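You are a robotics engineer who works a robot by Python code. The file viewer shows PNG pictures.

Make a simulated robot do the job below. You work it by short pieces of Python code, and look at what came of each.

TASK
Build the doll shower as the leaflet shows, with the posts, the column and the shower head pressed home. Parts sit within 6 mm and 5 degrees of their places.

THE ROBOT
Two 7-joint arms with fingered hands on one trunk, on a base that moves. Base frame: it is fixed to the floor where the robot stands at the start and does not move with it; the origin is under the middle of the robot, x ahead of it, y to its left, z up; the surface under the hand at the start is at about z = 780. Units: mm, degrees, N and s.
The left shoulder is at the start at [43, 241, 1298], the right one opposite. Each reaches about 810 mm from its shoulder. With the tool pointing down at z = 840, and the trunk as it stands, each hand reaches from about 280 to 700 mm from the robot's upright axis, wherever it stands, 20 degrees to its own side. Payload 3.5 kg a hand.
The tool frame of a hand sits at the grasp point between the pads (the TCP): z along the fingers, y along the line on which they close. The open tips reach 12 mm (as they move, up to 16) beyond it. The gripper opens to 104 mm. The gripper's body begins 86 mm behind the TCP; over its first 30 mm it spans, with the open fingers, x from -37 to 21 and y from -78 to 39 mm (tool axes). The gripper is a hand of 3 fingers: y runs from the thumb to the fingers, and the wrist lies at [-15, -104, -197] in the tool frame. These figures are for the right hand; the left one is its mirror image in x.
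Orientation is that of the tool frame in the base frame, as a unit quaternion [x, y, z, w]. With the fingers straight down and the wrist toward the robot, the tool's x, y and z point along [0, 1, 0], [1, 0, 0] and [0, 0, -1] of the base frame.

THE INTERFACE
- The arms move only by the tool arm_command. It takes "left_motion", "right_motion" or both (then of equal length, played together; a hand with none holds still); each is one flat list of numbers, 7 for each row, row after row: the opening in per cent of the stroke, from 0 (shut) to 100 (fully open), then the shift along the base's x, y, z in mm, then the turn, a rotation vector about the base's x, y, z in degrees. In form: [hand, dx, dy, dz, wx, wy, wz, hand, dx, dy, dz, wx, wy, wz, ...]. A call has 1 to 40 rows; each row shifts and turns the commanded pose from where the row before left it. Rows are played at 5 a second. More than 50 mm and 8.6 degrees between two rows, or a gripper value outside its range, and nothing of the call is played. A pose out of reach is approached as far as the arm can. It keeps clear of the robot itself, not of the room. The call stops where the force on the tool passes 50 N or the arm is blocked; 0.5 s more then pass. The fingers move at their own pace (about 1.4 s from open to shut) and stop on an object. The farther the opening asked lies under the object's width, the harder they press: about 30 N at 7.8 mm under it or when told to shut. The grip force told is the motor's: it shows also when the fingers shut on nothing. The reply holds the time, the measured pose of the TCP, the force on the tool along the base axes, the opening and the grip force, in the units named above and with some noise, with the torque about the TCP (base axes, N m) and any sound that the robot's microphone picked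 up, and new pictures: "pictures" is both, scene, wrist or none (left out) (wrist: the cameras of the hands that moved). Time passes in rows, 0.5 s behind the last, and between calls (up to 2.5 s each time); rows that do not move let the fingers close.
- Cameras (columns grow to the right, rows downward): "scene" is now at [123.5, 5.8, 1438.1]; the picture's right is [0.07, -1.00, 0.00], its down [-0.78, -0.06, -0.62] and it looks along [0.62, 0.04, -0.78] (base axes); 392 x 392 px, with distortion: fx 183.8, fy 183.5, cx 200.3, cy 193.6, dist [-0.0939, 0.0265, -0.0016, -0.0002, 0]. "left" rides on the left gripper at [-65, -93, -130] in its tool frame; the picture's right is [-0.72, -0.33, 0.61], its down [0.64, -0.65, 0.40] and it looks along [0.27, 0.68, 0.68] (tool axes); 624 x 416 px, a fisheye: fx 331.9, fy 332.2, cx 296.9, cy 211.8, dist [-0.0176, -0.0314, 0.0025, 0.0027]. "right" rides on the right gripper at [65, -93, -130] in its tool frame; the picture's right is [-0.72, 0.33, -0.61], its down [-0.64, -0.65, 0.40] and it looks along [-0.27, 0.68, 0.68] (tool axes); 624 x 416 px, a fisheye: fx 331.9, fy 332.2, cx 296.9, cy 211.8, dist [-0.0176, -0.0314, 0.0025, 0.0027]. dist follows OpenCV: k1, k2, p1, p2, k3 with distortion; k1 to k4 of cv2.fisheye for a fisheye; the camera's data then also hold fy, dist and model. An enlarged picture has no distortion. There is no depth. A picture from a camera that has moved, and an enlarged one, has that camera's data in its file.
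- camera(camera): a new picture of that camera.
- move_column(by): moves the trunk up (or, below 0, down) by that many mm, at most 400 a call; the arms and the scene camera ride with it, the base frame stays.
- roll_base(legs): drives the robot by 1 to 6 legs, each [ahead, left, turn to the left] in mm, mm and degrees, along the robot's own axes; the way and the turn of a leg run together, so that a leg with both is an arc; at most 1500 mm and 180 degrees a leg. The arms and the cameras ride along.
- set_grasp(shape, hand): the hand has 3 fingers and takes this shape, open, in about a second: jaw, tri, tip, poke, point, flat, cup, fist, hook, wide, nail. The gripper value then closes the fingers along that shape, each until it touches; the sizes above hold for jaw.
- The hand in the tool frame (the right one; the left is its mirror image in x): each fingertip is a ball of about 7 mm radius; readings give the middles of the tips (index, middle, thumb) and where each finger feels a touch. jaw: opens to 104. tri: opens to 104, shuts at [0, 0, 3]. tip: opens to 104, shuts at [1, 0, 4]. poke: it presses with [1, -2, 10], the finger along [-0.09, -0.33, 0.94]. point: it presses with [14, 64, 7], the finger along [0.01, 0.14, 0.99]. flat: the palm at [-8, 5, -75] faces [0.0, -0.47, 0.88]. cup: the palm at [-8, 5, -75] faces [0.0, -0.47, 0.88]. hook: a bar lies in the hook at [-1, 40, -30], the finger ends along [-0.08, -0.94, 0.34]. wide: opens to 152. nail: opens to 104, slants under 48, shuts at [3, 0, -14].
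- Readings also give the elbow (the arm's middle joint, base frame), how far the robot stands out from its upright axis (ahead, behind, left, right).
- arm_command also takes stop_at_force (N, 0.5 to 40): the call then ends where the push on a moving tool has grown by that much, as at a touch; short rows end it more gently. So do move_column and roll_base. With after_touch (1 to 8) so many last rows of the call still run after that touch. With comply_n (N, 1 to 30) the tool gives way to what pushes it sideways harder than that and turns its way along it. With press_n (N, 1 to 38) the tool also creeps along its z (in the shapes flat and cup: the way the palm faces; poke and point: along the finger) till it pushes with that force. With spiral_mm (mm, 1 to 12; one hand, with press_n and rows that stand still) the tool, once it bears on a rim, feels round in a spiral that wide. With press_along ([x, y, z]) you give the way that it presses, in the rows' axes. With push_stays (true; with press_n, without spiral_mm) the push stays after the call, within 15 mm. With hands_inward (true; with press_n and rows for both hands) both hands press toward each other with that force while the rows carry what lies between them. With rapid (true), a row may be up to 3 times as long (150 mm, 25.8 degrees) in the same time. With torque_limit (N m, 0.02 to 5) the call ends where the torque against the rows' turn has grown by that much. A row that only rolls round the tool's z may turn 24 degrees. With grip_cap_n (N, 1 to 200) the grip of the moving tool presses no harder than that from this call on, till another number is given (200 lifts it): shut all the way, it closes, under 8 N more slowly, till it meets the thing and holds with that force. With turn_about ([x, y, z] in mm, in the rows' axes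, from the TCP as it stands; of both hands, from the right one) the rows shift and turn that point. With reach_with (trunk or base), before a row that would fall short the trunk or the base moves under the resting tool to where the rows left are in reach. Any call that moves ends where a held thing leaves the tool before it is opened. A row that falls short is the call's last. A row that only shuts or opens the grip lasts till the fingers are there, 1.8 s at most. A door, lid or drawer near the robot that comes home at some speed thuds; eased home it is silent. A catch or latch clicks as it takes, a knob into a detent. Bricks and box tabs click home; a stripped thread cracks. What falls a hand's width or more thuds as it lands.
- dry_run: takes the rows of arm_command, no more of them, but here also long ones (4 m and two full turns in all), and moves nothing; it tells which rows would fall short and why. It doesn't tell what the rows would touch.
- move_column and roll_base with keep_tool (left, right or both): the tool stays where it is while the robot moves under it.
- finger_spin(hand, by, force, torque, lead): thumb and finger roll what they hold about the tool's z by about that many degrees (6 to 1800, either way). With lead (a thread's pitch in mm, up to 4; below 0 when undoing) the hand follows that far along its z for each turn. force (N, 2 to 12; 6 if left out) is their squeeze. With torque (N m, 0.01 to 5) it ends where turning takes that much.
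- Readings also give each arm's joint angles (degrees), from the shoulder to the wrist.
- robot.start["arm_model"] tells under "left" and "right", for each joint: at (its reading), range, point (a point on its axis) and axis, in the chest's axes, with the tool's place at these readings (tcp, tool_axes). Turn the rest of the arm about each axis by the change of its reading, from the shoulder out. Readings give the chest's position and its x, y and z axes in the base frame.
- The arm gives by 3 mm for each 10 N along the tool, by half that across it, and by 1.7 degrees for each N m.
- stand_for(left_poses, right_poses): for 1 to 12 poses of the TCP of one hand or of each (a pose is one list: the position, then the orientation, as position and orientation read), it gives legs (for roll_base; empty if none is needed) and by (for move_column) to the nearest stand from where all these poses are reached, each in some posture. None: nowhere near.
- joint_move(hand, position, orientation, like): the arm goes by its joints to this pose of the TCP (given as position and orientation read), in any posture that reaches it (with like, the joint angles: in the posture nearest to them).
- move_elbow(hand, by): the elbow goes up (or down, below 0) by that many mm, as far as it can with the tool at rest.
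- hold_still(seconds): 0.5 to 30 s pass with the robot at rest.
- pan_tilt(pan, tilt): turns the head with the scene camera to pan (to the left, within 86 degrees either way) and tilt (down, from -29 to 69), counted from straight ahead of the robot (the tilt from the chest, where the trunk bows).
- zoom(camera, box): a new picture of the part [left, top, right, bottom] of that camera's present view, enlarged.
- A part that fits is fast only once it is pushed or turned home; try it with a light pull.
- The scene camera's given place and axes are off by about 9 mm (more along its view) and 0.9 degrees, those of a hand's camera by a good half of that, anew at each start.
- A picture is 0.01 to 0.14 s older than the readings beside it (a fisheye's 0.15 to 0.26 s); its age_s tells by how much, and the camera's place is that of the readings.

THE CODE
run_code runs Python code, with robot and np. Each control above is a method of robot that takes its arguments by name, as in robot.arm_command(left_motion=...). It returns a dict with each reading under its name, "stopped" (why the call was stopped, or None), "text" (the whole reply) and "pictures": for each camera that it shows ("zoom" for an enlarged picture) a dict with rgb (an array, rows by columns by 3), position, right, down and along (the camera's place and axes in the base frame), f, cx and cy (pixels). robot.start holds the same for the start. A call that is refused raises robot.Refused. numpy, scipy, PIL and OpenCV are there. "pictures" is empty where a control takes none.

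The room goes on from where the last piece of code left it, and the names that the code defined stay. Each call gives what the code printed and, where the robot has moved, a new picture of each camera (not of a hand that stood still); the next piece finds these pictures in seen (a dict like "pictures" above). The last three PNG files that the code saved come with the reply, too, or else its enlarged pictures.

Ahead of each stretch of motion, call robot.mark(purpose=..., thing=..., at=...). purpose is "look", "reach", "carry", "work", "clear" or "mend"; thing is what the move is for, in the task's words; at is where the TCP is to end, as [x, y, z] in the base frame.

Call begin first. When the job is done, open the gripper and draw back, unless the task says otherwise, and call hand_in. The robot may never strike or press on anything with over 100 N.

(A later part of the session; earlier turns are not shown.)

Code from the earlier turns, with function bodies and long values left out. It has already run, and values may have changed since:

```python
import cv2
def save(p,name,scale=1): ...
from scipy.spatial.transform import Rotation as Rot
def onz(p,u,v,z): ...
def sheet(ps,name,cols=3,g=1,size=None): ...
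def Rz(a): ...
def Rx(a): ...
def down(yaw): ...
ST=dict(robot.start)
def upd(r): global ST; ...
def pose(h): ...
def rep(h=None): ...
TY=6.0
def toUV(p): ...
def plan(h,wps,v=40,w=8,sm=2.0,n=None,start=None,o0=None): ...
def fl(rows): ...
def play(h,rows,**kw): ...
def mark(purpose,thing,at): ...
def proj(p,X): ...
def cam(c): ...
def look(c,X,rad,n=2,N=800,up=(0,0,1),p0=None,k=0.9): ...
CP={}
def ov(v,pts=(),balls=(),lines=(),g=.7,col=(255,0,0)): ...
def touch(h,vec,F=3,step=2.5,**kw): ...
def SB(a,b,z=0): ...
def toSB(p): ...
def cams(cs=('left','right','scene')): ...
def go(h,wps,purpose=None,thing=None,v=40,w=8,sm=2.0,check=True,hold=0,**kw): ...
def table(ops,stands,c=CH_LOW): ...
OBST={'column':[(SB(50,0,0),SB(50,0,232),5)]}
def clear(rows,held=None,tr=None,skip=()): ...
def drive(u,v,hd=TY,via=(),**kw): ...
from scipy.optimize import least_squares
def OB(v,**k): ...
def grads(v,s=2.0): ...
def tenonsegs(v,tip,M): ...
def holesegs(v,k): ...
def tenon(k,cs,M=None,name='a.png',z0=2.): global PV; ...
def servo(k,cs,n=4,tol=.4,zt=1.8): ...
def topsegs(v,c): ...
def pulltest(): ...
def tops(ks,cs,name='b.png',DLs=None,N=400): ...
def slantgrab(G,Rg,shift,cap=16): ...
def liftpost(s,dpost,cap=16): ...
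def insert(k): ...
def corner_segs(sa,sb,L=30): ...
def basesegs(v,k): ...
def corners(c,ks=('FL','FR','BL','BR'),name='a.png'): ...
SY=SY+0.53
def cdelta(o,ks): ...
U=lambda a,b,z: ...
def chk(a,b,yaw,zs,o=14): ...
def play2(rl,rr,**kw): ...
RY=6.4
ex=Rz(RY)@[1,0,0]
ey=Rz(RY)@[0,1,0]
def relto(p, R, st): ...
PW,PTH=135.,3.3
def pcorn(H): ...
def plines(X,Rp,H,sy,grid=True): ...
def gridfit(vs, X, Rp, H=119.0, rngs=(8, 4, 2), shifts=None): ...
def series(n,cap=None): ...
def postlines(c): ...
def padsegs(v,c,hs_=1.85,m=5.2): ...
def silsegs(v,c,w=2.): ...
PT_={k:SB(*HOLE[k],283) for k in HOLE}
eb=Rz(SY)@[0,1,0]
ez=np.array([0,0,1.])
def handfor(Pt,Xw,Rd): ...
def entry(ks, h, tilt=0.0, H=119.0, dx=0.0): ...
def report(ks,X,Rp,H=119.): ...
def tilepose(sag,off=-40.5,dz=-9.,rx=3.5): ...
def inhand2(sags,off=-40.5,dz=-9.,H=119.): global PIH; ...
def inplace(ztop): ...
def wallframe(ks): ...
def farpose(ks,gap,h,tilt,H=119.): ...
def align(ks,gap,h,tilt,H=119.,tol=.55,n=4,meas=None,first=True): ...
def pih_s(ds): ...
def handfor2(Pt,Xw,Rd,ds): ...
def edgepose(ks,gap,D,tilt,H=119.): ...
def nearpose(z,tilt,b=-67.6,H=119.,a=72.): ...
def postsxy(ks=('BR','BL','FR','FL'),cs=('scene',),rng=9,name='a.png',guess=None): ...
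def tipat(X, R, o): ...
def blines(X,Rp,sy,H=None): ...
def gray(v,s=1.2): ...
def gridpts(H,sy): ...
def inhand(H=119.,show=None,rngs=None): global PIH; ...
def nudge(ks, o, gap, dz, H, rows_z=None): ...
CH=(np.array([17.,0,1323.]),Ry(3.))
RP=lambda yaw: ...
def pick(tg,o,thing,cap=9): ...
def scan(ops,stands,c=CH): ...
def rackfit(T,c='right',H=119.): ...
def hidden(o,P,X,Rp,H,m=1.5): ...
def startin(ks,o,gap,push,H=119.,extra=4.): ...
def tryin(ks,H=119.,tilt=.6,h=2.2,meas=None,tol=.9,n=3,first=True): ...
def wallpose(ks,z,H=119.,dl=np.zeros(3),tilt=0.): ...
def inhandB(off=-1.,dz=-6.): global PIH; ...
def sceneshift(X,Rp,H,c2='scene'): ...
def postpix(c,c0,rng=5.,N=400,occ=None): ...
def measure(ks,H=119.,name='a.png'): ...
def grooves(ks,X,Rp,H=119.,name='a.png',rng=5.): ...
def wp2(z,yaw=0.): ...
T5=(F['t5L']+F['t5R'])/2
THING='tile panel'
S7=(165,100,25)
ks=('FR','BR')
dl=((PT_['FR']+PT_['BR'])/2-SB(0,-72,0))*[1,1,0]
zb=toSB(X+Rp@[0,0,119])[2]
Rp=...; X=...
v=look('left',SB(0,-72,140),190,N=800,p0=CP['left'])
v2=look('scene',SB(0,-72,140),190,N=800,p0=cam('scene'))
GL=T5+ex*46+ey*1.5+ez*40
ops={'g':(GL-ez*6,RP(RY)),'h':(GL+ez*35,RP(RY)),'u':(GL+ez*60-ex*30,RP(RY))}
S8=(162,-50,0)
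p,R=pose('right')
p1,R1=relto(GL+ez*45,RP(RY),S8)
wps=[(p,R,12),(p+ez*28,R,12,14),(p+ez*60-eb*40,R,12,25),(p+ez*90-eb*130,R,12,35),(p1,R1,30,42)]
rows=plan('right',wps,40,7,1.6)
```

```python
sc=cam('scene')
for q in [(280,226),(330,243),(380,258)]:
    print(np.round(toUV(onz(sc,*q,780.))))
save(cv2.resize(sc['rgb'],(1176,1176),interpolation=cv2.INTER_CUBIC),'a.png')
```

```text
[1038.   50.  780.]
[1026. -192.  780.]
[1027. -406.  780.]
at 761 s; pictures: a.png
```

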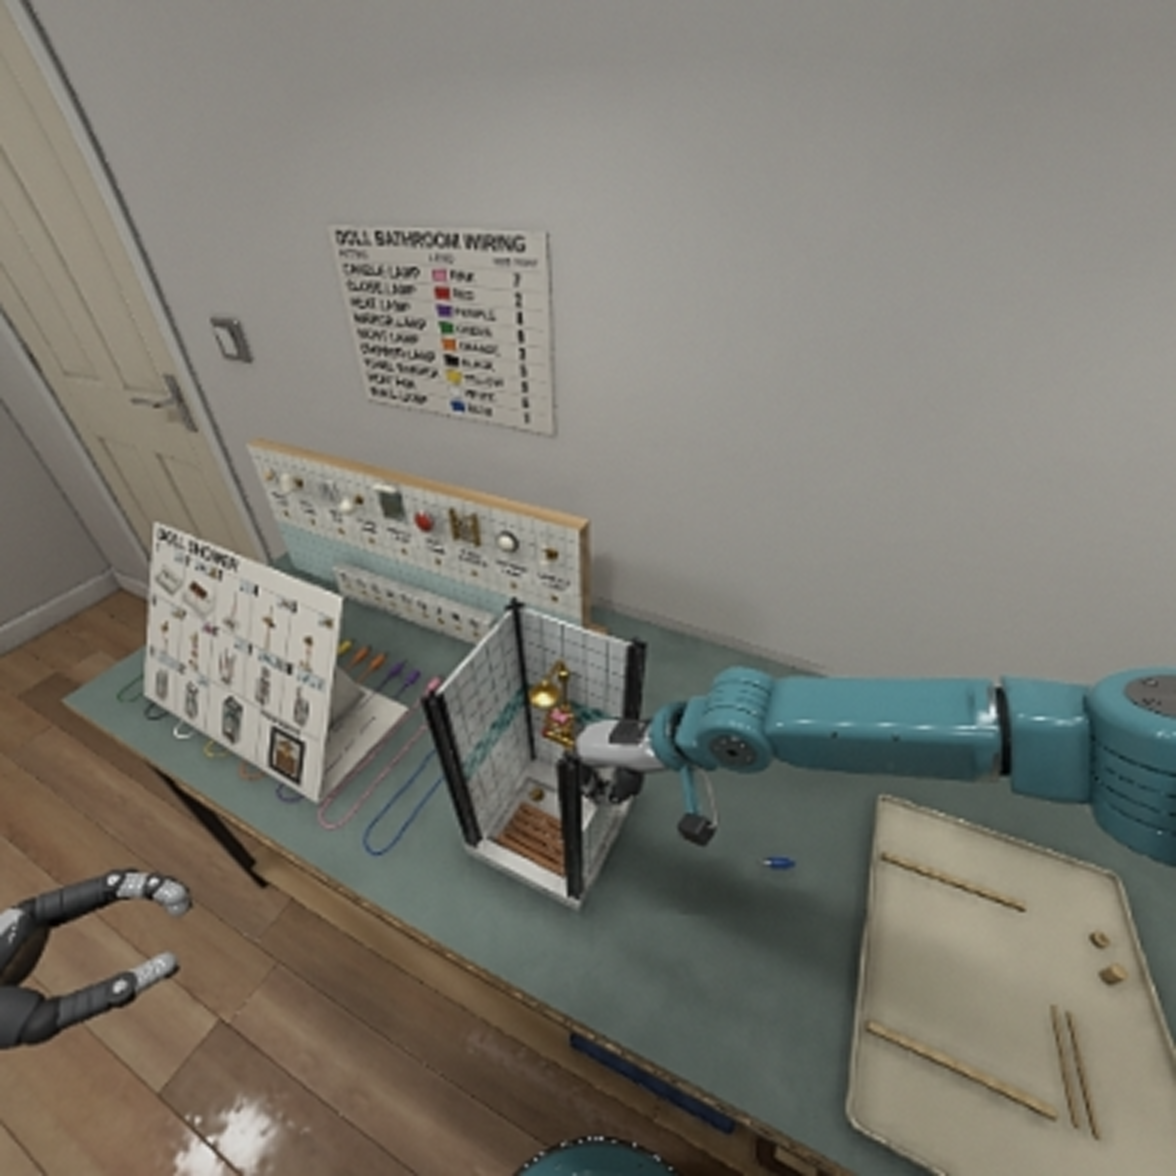

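```python
p,R=pose('right')
p1,R1=relto(GL+ez*48-ex*25,RP(RY),S8)
wps=[(p+ez*28,R,12,14),(p+ez*60-eb*40,R,12,25),(p+ez*90-eb*130,R,12,35),(p1,R1,34,42)]
rows=np.vstack([[12,0,0,0,0,0,0],plan('right',wps,40,7,1.6,o0=12)])
mark('clear',THING,p1)
r=play('right',rows)
cams(('left','scene'))
v=look('left',SB(0,-72,140),190,N=800,p0=CP['left'])
v2=look('scene',SB(0,-72,140),190,N=800,p0=CP['scene'])
sheet([v,v2],'b.png',2,.8)
o=postsxy(('FR','BR','FL','BL'),('scene',),9,'a.png',guess=PT_)
```

```text
FR scene [-3.21 -2.21] 0.65
BR scene [ 1.92 -0.8 ] 0.5
FL scene [-0.47 -1.09] 0.66
BL scene [1.56 1.19] 0.63
at 766 s; pictures: scene, right, b.png, a.png
```

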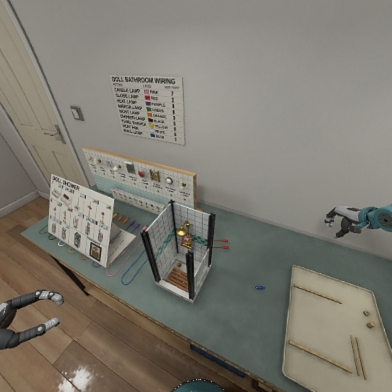

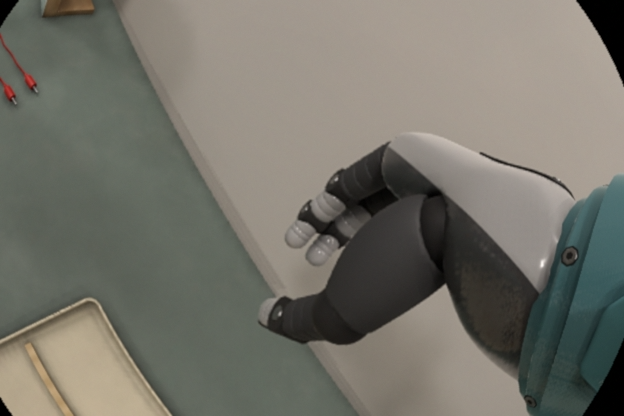

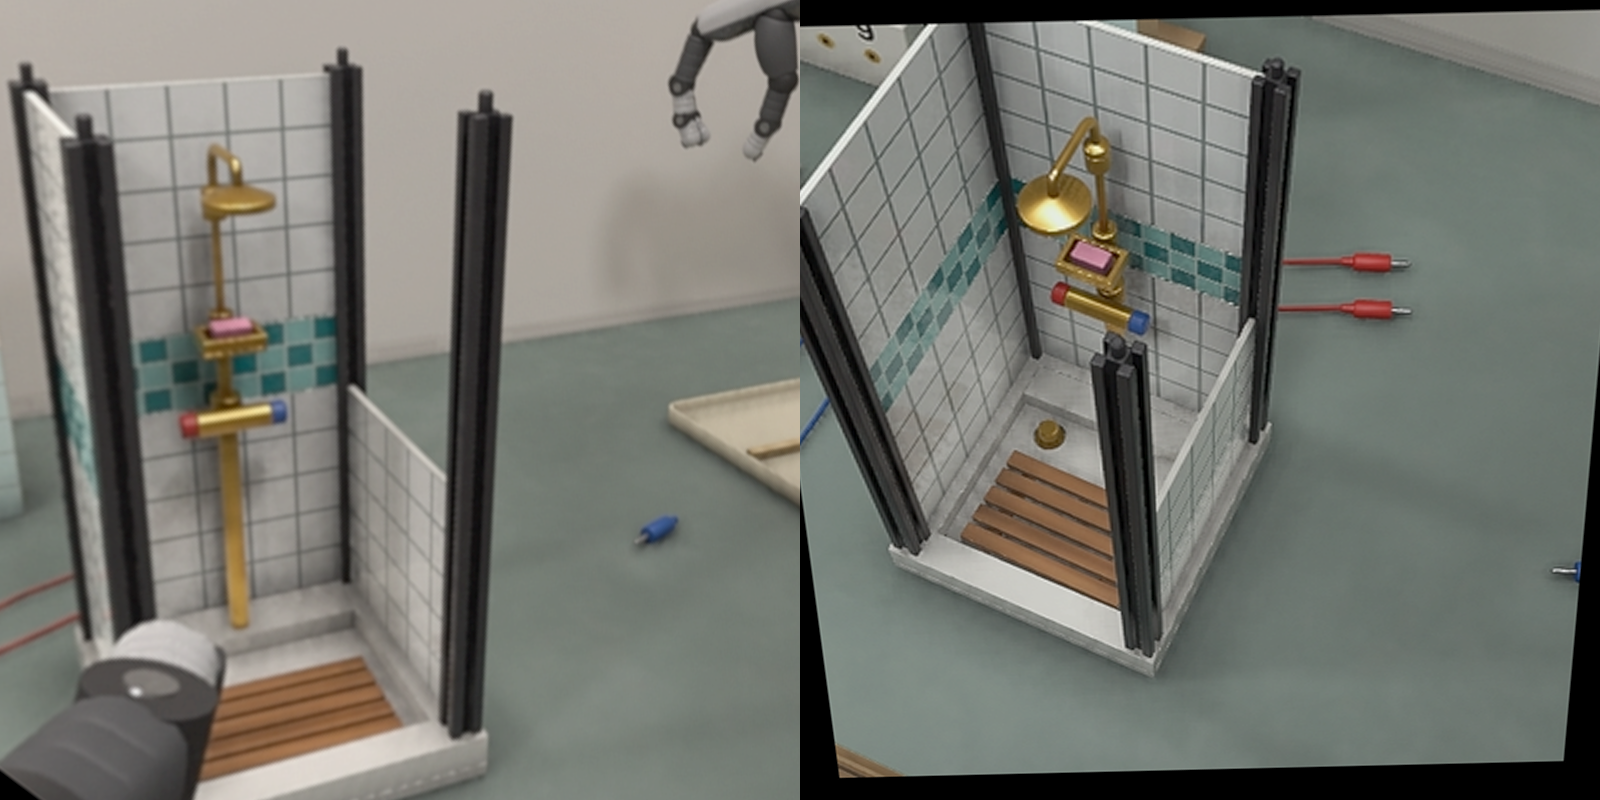

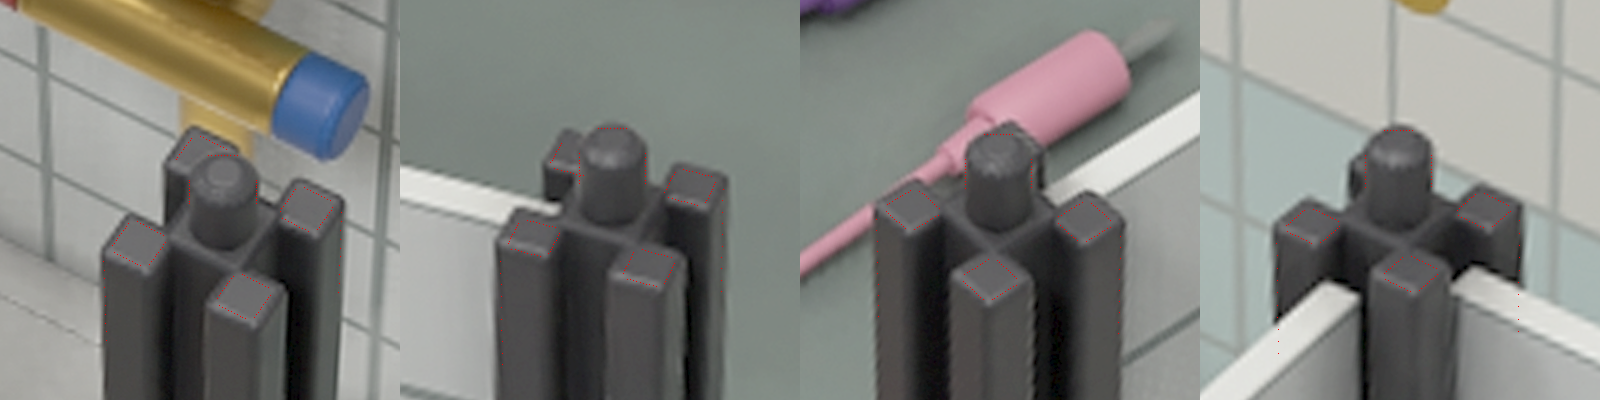

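```python
for k in ('FR','BR','FL','BL'): PT_[k]=o[k,'scene']
THING='glass panel'
mark('reach',THING,GL+ez*48-ex*25)
drive(162,-50,TY)
upd(robot.pan_tilt(pan=-40,tilt=38))
rep('right');print(np.round((pose('right')[0]-GL)@Rz(RY),1))
cams(('right','scene'))
def glines(X,Rp,H=159.5,th=3.3):
    L=[]
    for sy in (-1,1):
        L.append(np.array([[-PW/2,sy*th/2,0],[PW/2,sy*th/2,0],[PW/2,sy*th/2,H],[-PW/2,sy*th/2,H],[-PW/2,sy*th/2,0]])@Rp.T+X)
    return L
Rg=down(RY)@Rx(3.8)
v1=look('right',GL-ez*70,125,N=1000,p0=CP['right'])
v2=look('scene',GL-ez*70,125,N=1000,p0=CP['scene'])
sheet([v1,v2],'a.png',2,.9)
sheet([ov(v1,lines=glines(GL,Rg),g=.9),ov(v2,lines=glines(GL,Rg),g=.9)],'b.png',2)
```

```text
drive -> [163.71 -41.94] 5.5 None
right [ 774.3 -447.7  990.8] z [ 0.08  0.   -1.  ] y [0.99 0.11 0.08] w 33.7 gf 0.0 F [-0.1, 0.3, 0.5] M [0.02, 0.03, 0.02] q [79.4, 65.4, -100.0, 73.6, 78.3, -26.2, 17.3] el [401.5, -509.0, 1284.3]
base [167.2, -24.8, 5.5] chest [183.9, -26.2, 1327.5] stopped None
right_fingertips: [[6.0, 25.0, 4.5], [-11.7, 23.8, 3.4], [-0.1, -24.3, 3.5]]
[-25.2  -1.3  47.9]
at 769 s; pictures: scene, right, left, a.png, b.png
```

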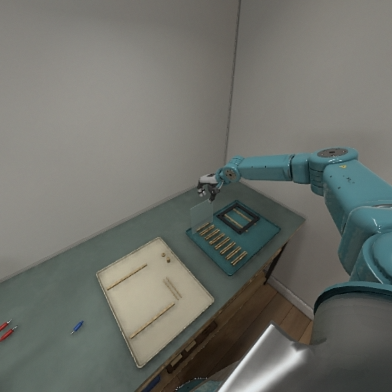

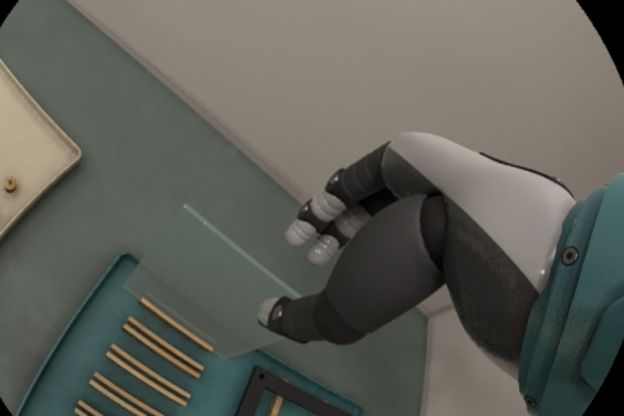

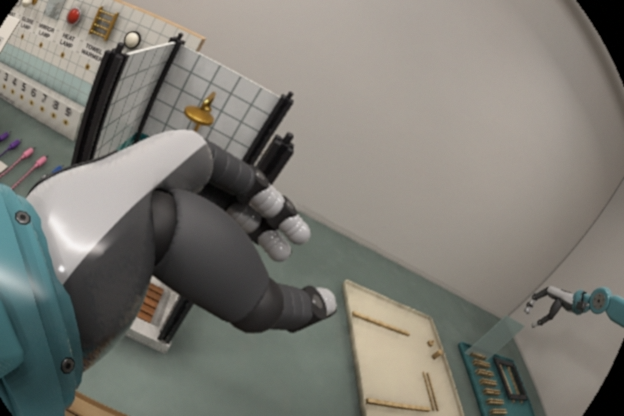

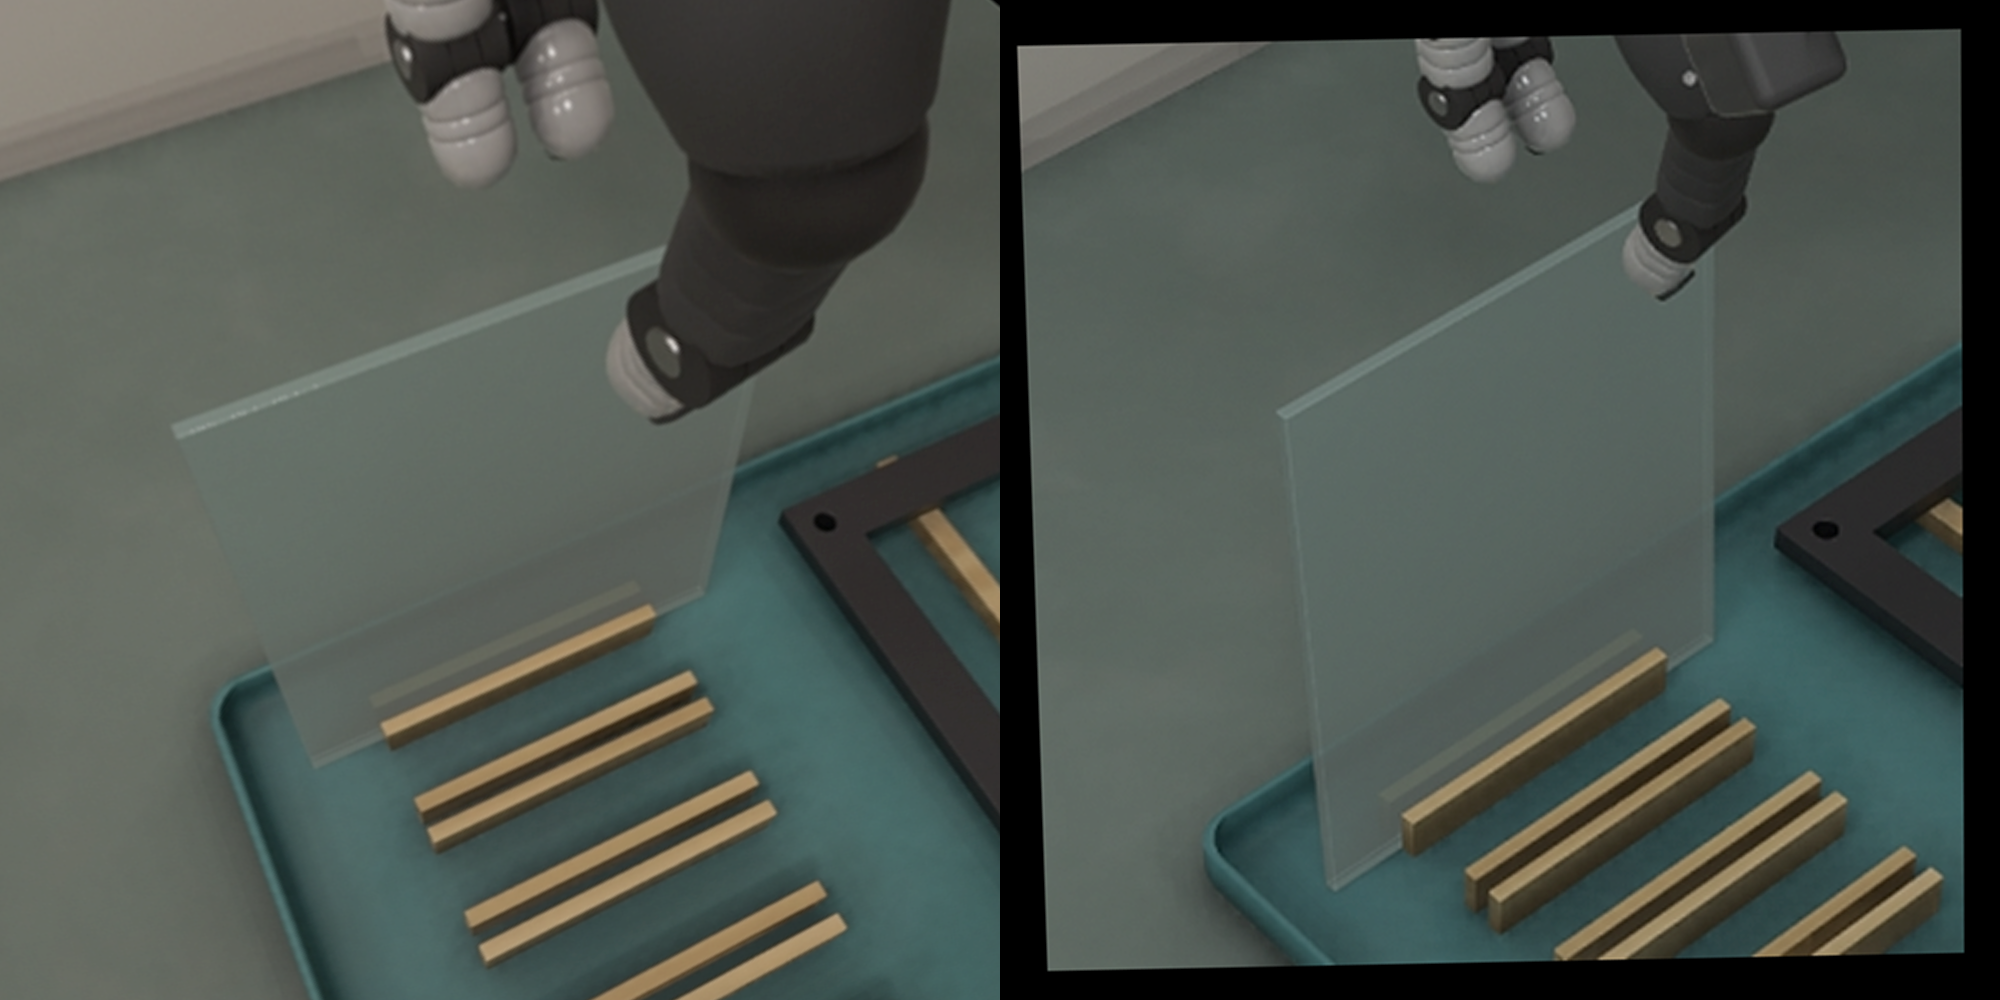

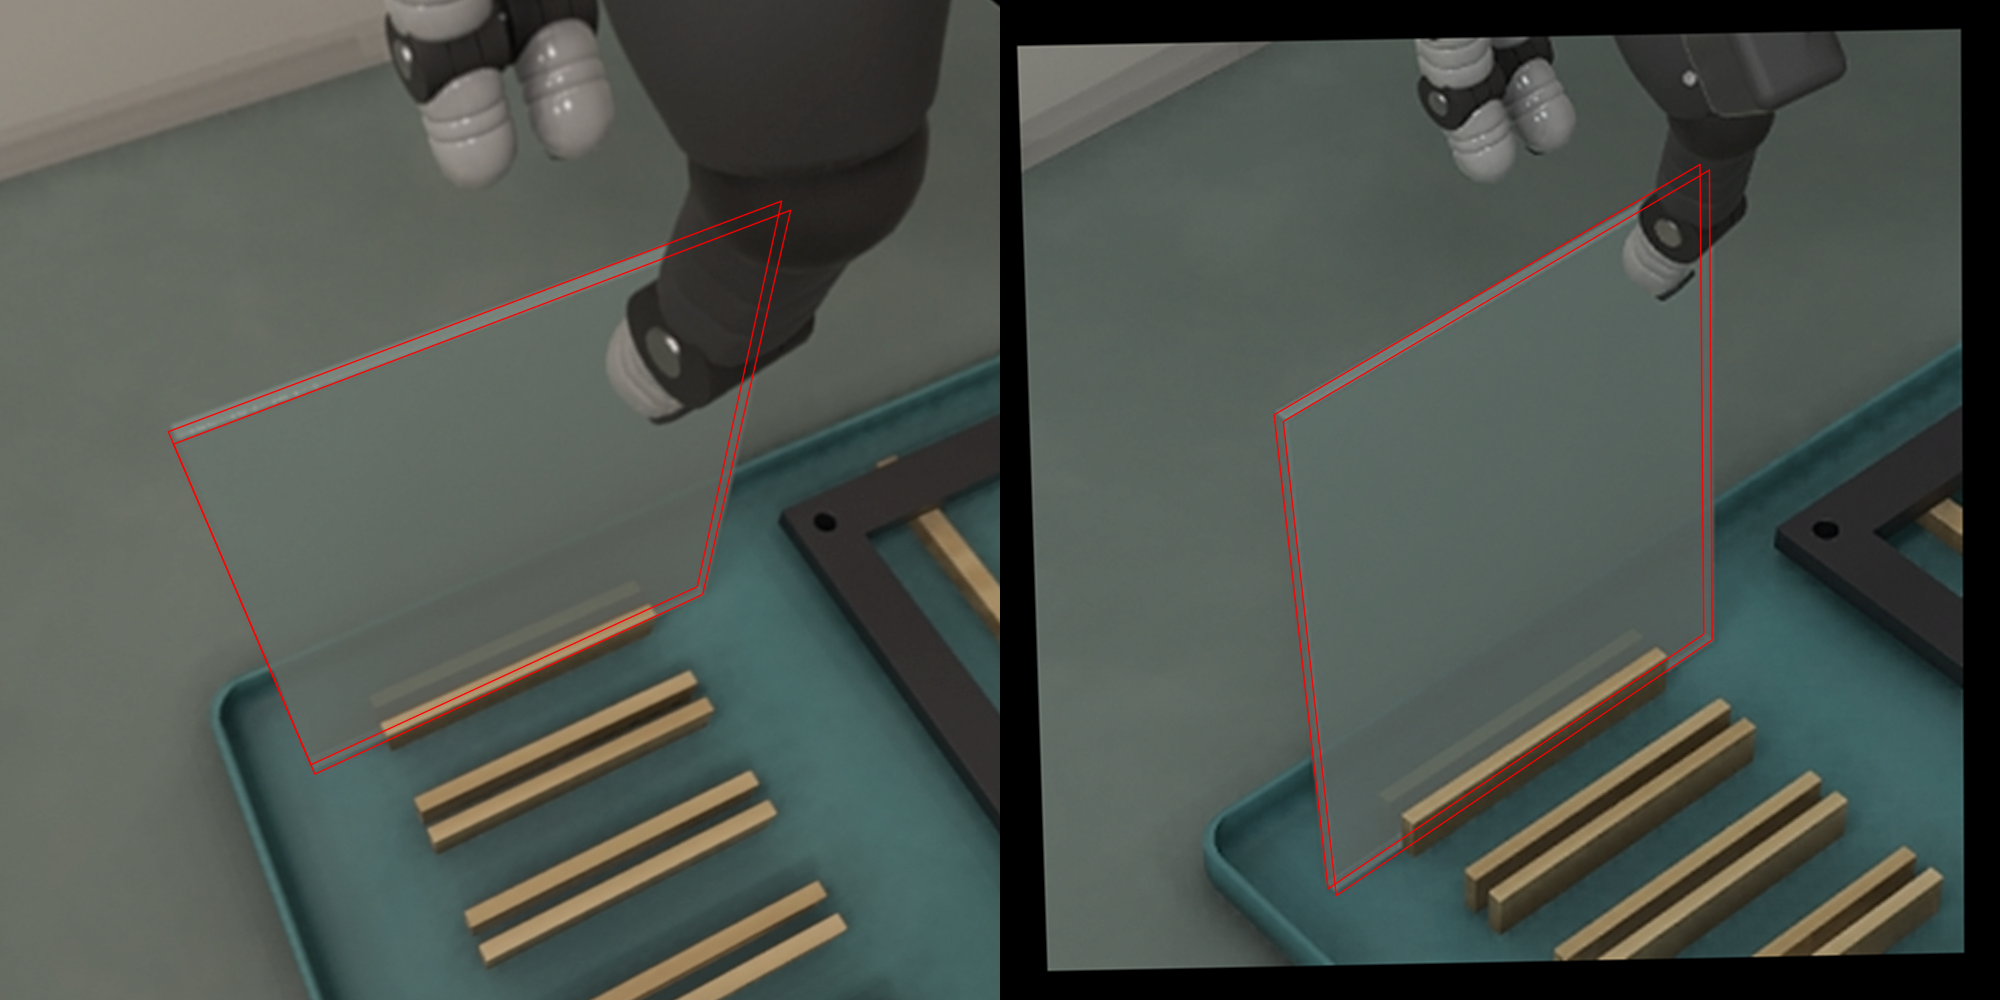

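```python
HG=159.5
tg=GL-ex*9-ey*.6-ez*6.3
go('right',[(tg+ez*22,RP(RY),34)],'reach',THING,v=14,w=4,sm=1.)
pick(tg,34,THING,9)
print(np.round((pose('right')[0]-GL)@Rz(RY),1))
cams(('right','scene'))
p,R=pose('right')
Xg=p+ez*6.5;Rg=down(RY)@Rx(.4)
v1=look('right',GL-ez*70,125,N=1000,p0=CP['right'])
v2=look('scene',GL-ez*70,125,N=1000,p0=CP['scene'])
sheet([v1,v2],'a.png',2,.9)
sheet([ov(v1,lines=glines(Xg,Rg),g=.9),ov(v2,lines=glines(Xg,Rg),g=.9)],'b.png',2)
```

```text
right [ 788.8 -444.9  936.2] z [ 0.08  0.01 -1.  ] y [0.99 0.12 0.08] w 1.2 gf 8.8 F [0.0, -0.8, -0.3] M [-0.01, 0.02, -0.04] q [71.6, 57.3, -97.9, 60.4, 88.0, -20.4, 6.2] el [427.5, -484.0, 1254.4]
base [167.2, -24.8, 5.5] chest [183.9, -26.2, 1327.5] stopped None
left_mean force: [0.02, -0.03, 0.12]
right_mean force: [0.21, -0.2, -0.15]
right_fingertips: [[6.4, 3.9, 3.5], [-10.8, 6.3, 2.6], [0.0, -11.1, 2.0]]
right_touch: [[6.1, -0.2, 4.7], [-10.8, 0.2, 3.0], [-0.4, -4.5, 2.8]]
right joints allow a turn about the tool's z of: [0.0, 0.0]
[-10.4  -0.1  -6.7]
at 774 s; pictures: scene, right, a.png, b.png
```

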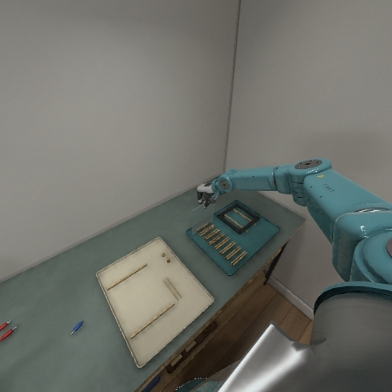

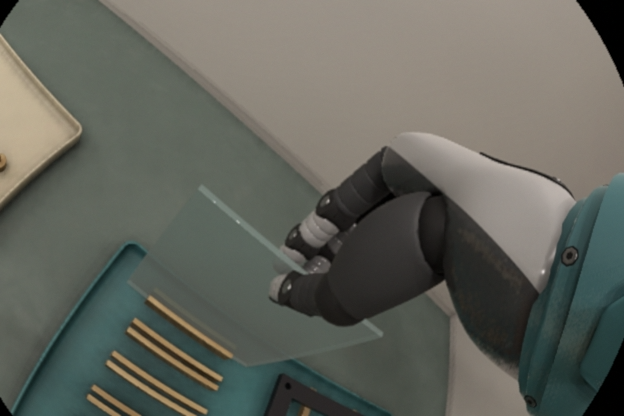

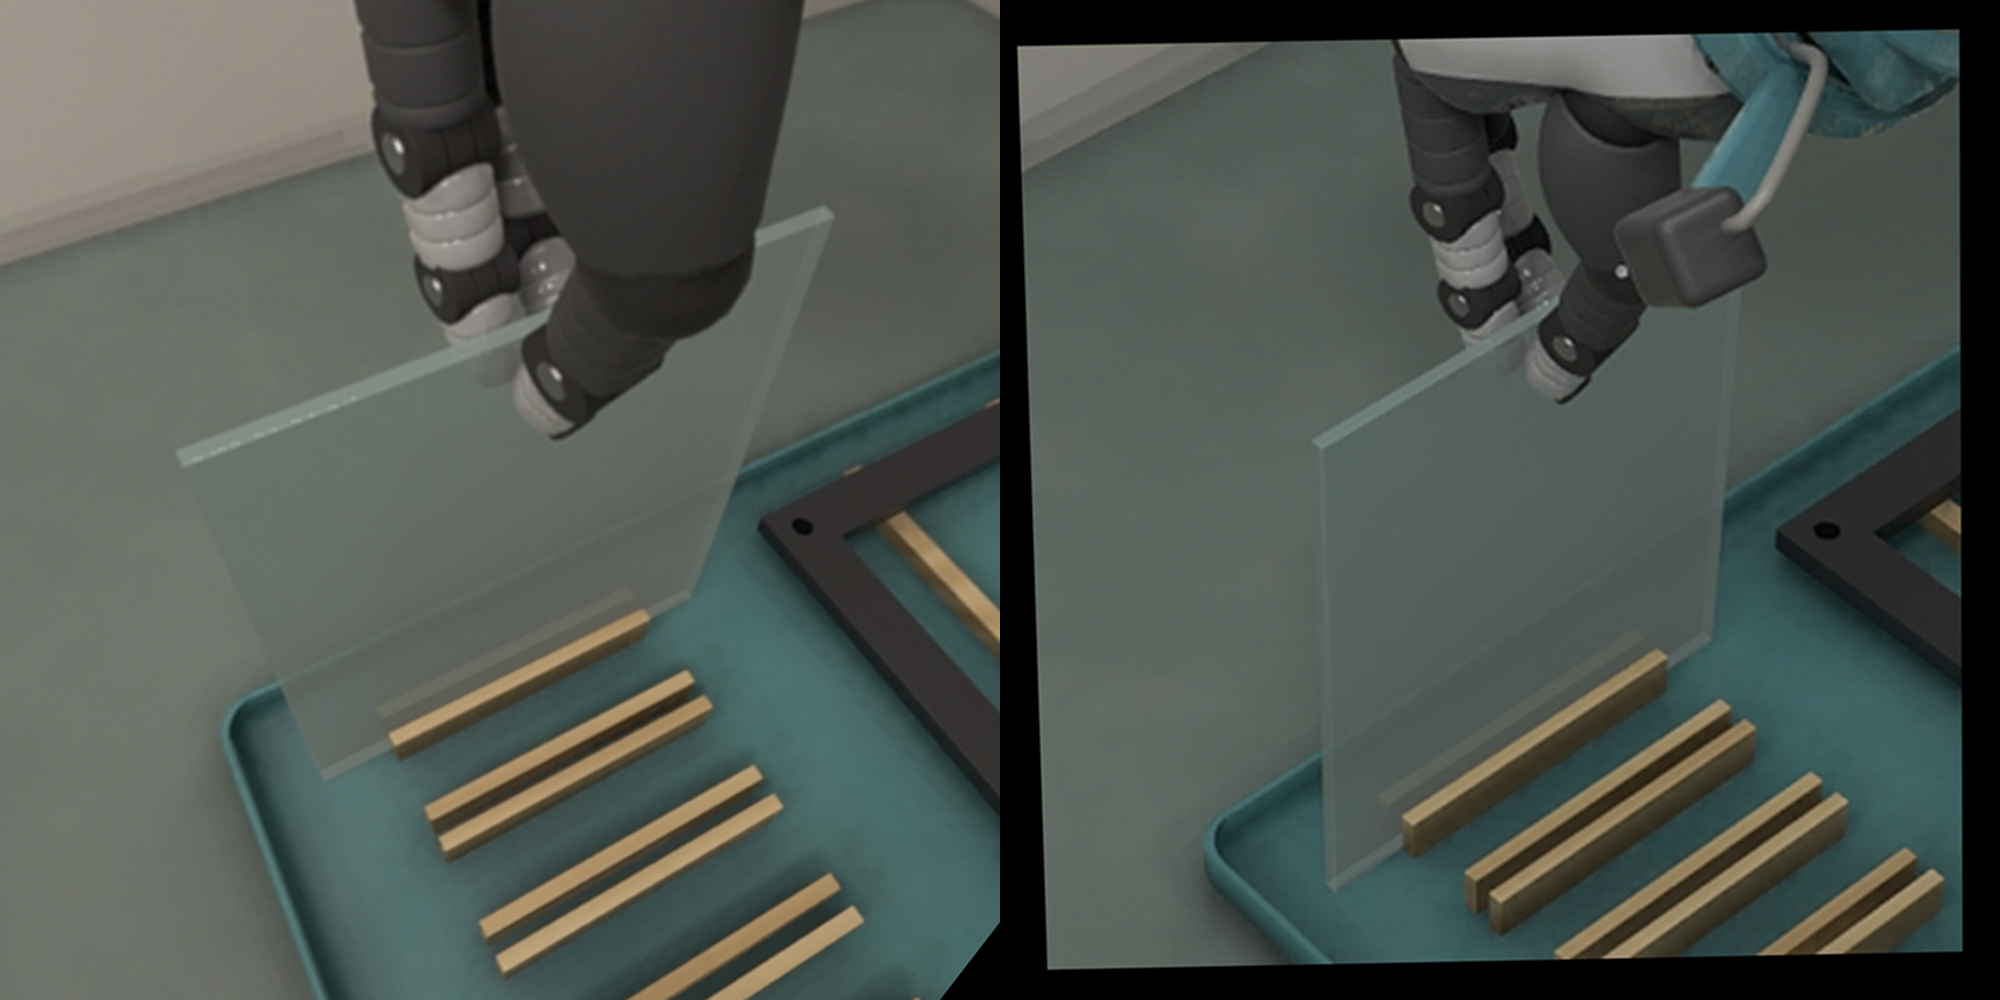

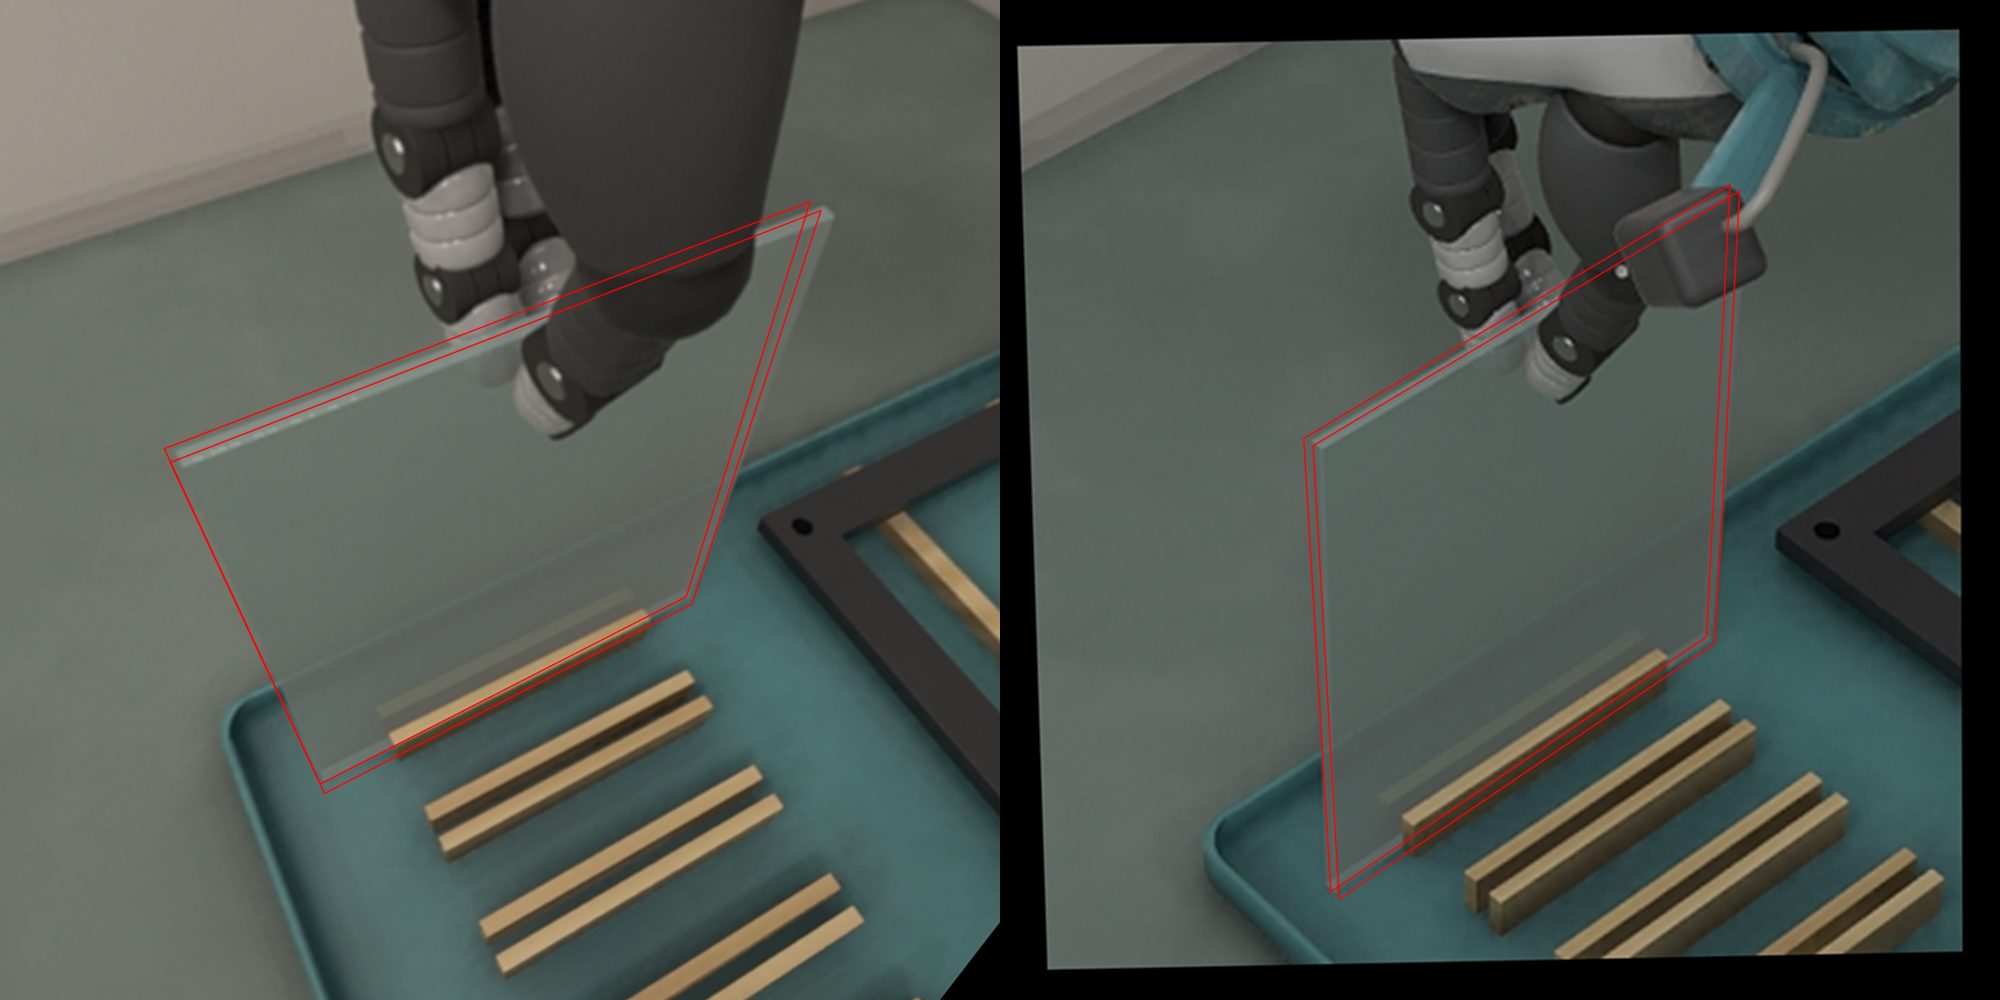

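```python
def gfit(obs,X,Rp,H=None,free=False):
    H=H or HG
    def res(x):
        R_=Rot.from_rotvec(np.radians(x[3:6])).as_matrix()@Rp;o=[]
        for v,(sx,sy,sz),q in obs:
            o+=list(proj(v,X+x[:3]+R_@[sx*(PW+(x[7] if free else 0))/2,sy*1.65,sz*(H+(x[6] if free else 0))])[0]-q)
        return np.r_[o,x*.01]
    s=least_squares(res,np.zeros(8));print(np.round(s.x,2),np.round(s.fun[:-8],1))
    return X+s.x[:3],Rot.from_rotvec(np.radians(s.x[3:6])).as_matrix()@Rp
obs=[(v1,(1,-1,0),(184,466)),(v1,(-1,-1,0),(833,217)),(v1,(1,-1,1),(327,781)),(v1,(-1,-1,1),(692,597)),(v1,(1,1,0),(177,452)),(v1,(-1,1,0),(823,207))]
ob2=[(v2,(1,-1,0),(320,449)),(v2,(1,1,0),(312,441)),(v2,(1,-1,1),(334,893)),(v2,(-1,-1,1),(712,639))]
gfit(obs+ob2,Xg,Rg,free=True);gfit(obs,Xg,Rg);X,Rp=gfit(obs,Xg,Rg,158.5)
PIH=((X-p)@R,R.T@Rp);print(PIH[0],np.degrees(Rot.from_matrix(PIH[1]).as_rotvec()))
```

```text
[-0.9  -2.17 -1.41  0.06 -1.77 -0.47  1.7   0.71] [-0.2  0.6  0.3 -0.6 -0.4 -0.2 -1.   0.3  0.7  0.4 -0.2  0.2  0.3 -0.6 -1.  -0.4  0.2 -0.1  0.8  0. ]
[-1.42 -1.87 -0.82  0.04 -1.6  -0.53  0.    0.  ] [-0.4  0.2  0.2 -0.5 -0.3 -0.1  0.3  0.2  0.5 -0.  -0.3  0.3]
[-1.46 -1.89 -0.79  0.09 -1.48 -0.48  0.    0.  ] [-0.3  0.1  0.2 -0.4 -0.9  0.1  0.9 -0.3  0.6 -0.1 -0.4  0.4]
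[-1.71 -1.19 -5.82] [3.62 0.01 0.74]
at 774 s; pictures: none, as the robot has not moved
```

```python
HG=159.3
p,R=pose('right')
p1,R1=relto(SB(0,-73,462),RP(SY+90),S7)
wps=[(p+ez*24,R,0,12),(p+ez*70-ex*15+ey*20,R,0,24),(p1,R1,0,36)]
rows=plan('right',wps,36,5,2.5)
t=robot.dry_run(right_motion=fl(rows))['text'];print(len(rows),t)
if 'fall short' not in t:
    mark('carry',THING,SB(0,-73,462))
    r=play('right',rows)
    print(ST['right_grip_width'],ST.get('right_touch'))
    if not r['stopped']:
        cams(('right','left'))
        p,R=pose('right');X,Rp=p+R@PIH[0],R@PIH[1]
        v1=look('right',X-ez*70,125,N=900,p0=CP['right'])
        v2=look('left',X-ez*70,125,N=900,p0=CP['left'])
        sheet([ov(v1,lines=glines(X,Rp,HG),g=.9),ov(v2,lines=glines(X,Rp,HG),g=.9)],'b.png',2)
```

```text
22 every row is in reach
right fingertips at the last pose, as now bent (base frame): [[635.0, 23.0, 1262.0], [652.0, 19.0, 1263.0], [636.0, 8.0, 1263.0]]
0.1 [[6.0, -1.3, 3.2], [-10.1, 0.7, 3.5], [0.6, -4.0, 2.7]]
at 779 s; pictures: scene, right, b.png
```

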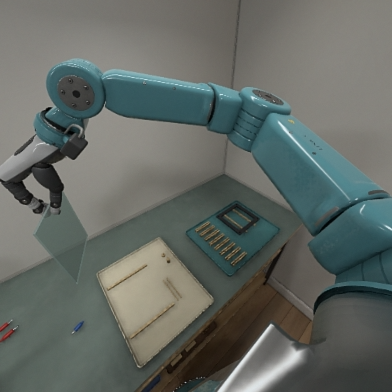

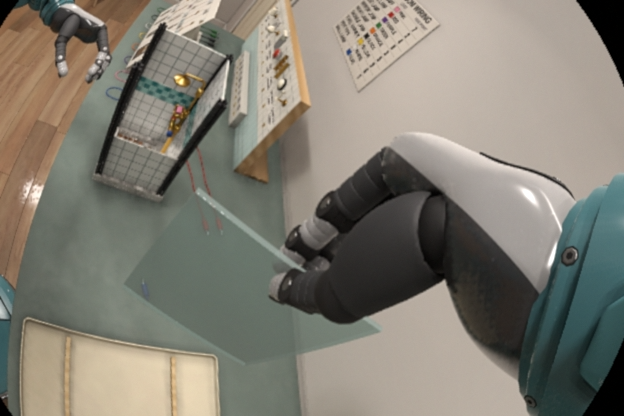

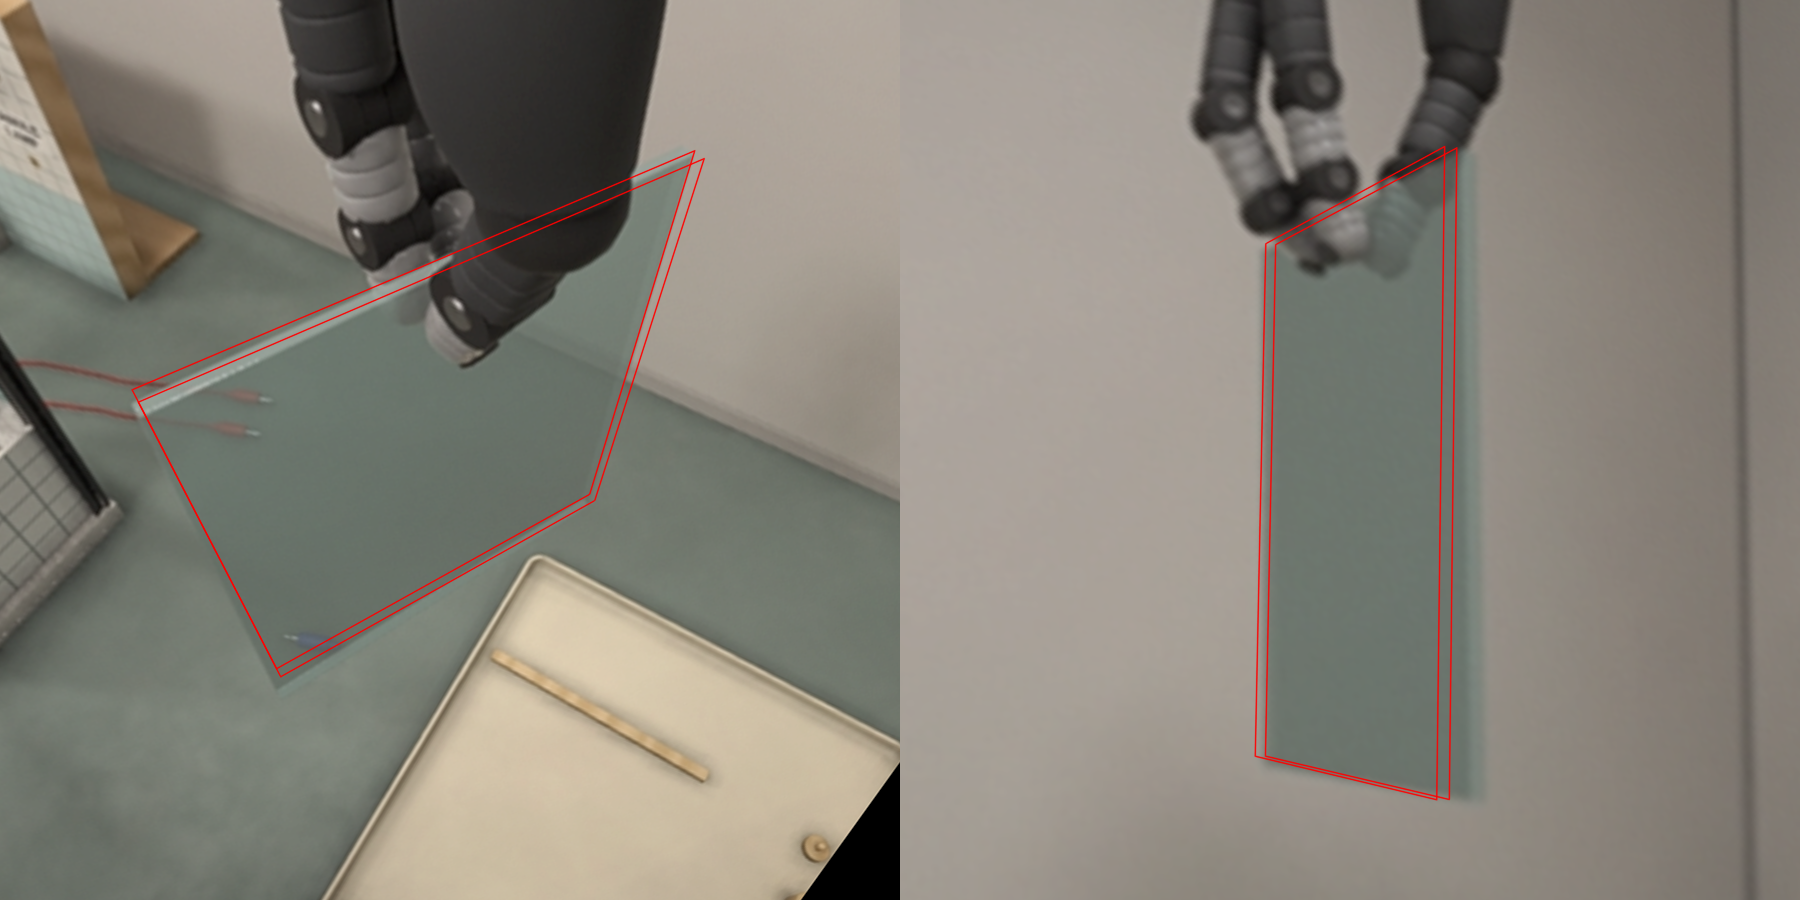

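```python
drive(165,100,TY+25)
upd(robot.pan_tilt(pan=0,tilt=38))
rep();print(toSB(pose('right')[0]),toSB(pose('left')[0]))
cams(('right','scene','left'))
p,R=pose('right');X,Rp=p+R@PIH[0],R@PIH[1]
v1=look('right',X-ez*70,125,N=900,p0=CP['right'])
v2=look('left',X-ez*85,125,N=900,p0=CP['left'])
v3=look('scene',X-ez*85,125,N=900,p0=CP['scene'])
sheet([v1,v2,v3],'b.png',3,.9)
o=postsxy(('FR','BR','FL','BL'),('scene',),6,'a.png',guess=PT_)
```

```text
drive -> [164.63  95.01] 30.9 None
left [ 222.1  521.8 1060.6] z [ 0.77 -0.58 -0.26] y [ 0.6  0.8 -0. ] w 31.0 gf 0.0 F [0.1, -0.3, -0.6] M [-0.01, 0.0, 0.02] q [-40.4, 11.5, 41.8, 124.3, 107.7, -57.1, 3.2] el [-136.7, 312.3, 1103.9]
right [ 562.8  355.9 1265.4] z [-0.01  0.08 -1.  ] y [-0.09  0.99  0.08] w 1.6 gf 8.9 F [-0.1, -0.1, -0.6] M [0.02, 0.02, -0.02] q [104.9, 28.5, -83.1, 95.0, 98.8, -60.3, 4.9] el [600.0, -33.8, 1392.5]
base [153.8, 111.9, 31.0] chest [168.3, 121.9, 1332.2] stopped None
left_fingertips: [[-5.5, 21.7, 4.2], [11.5, 21.8, 3.2], [0.3, -24.2, 2.6]]
right_fingertips: [[6.4, 3.9, 3.5], [-9.9, 4.5, 2.7], [1.3, -10.1, 1.9]]
right_touch: [[6.0, -0.6, 4.1], [-10.8, -0.1, 1.7], [-0.4, -4.7, 3.2]]
[  1.75 -73.75 461.95] [-321.43  124.12  257.15]
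FR scene [-3.15 -2.22] 0.65
BR scene [ 1.93 -1.03] 0.46
FL scene [-0.36 -0.96] 0.65
BL scene [1.64 1.2 ] 0.62
at 782 s; pictures: scene, right, left, a.png
```

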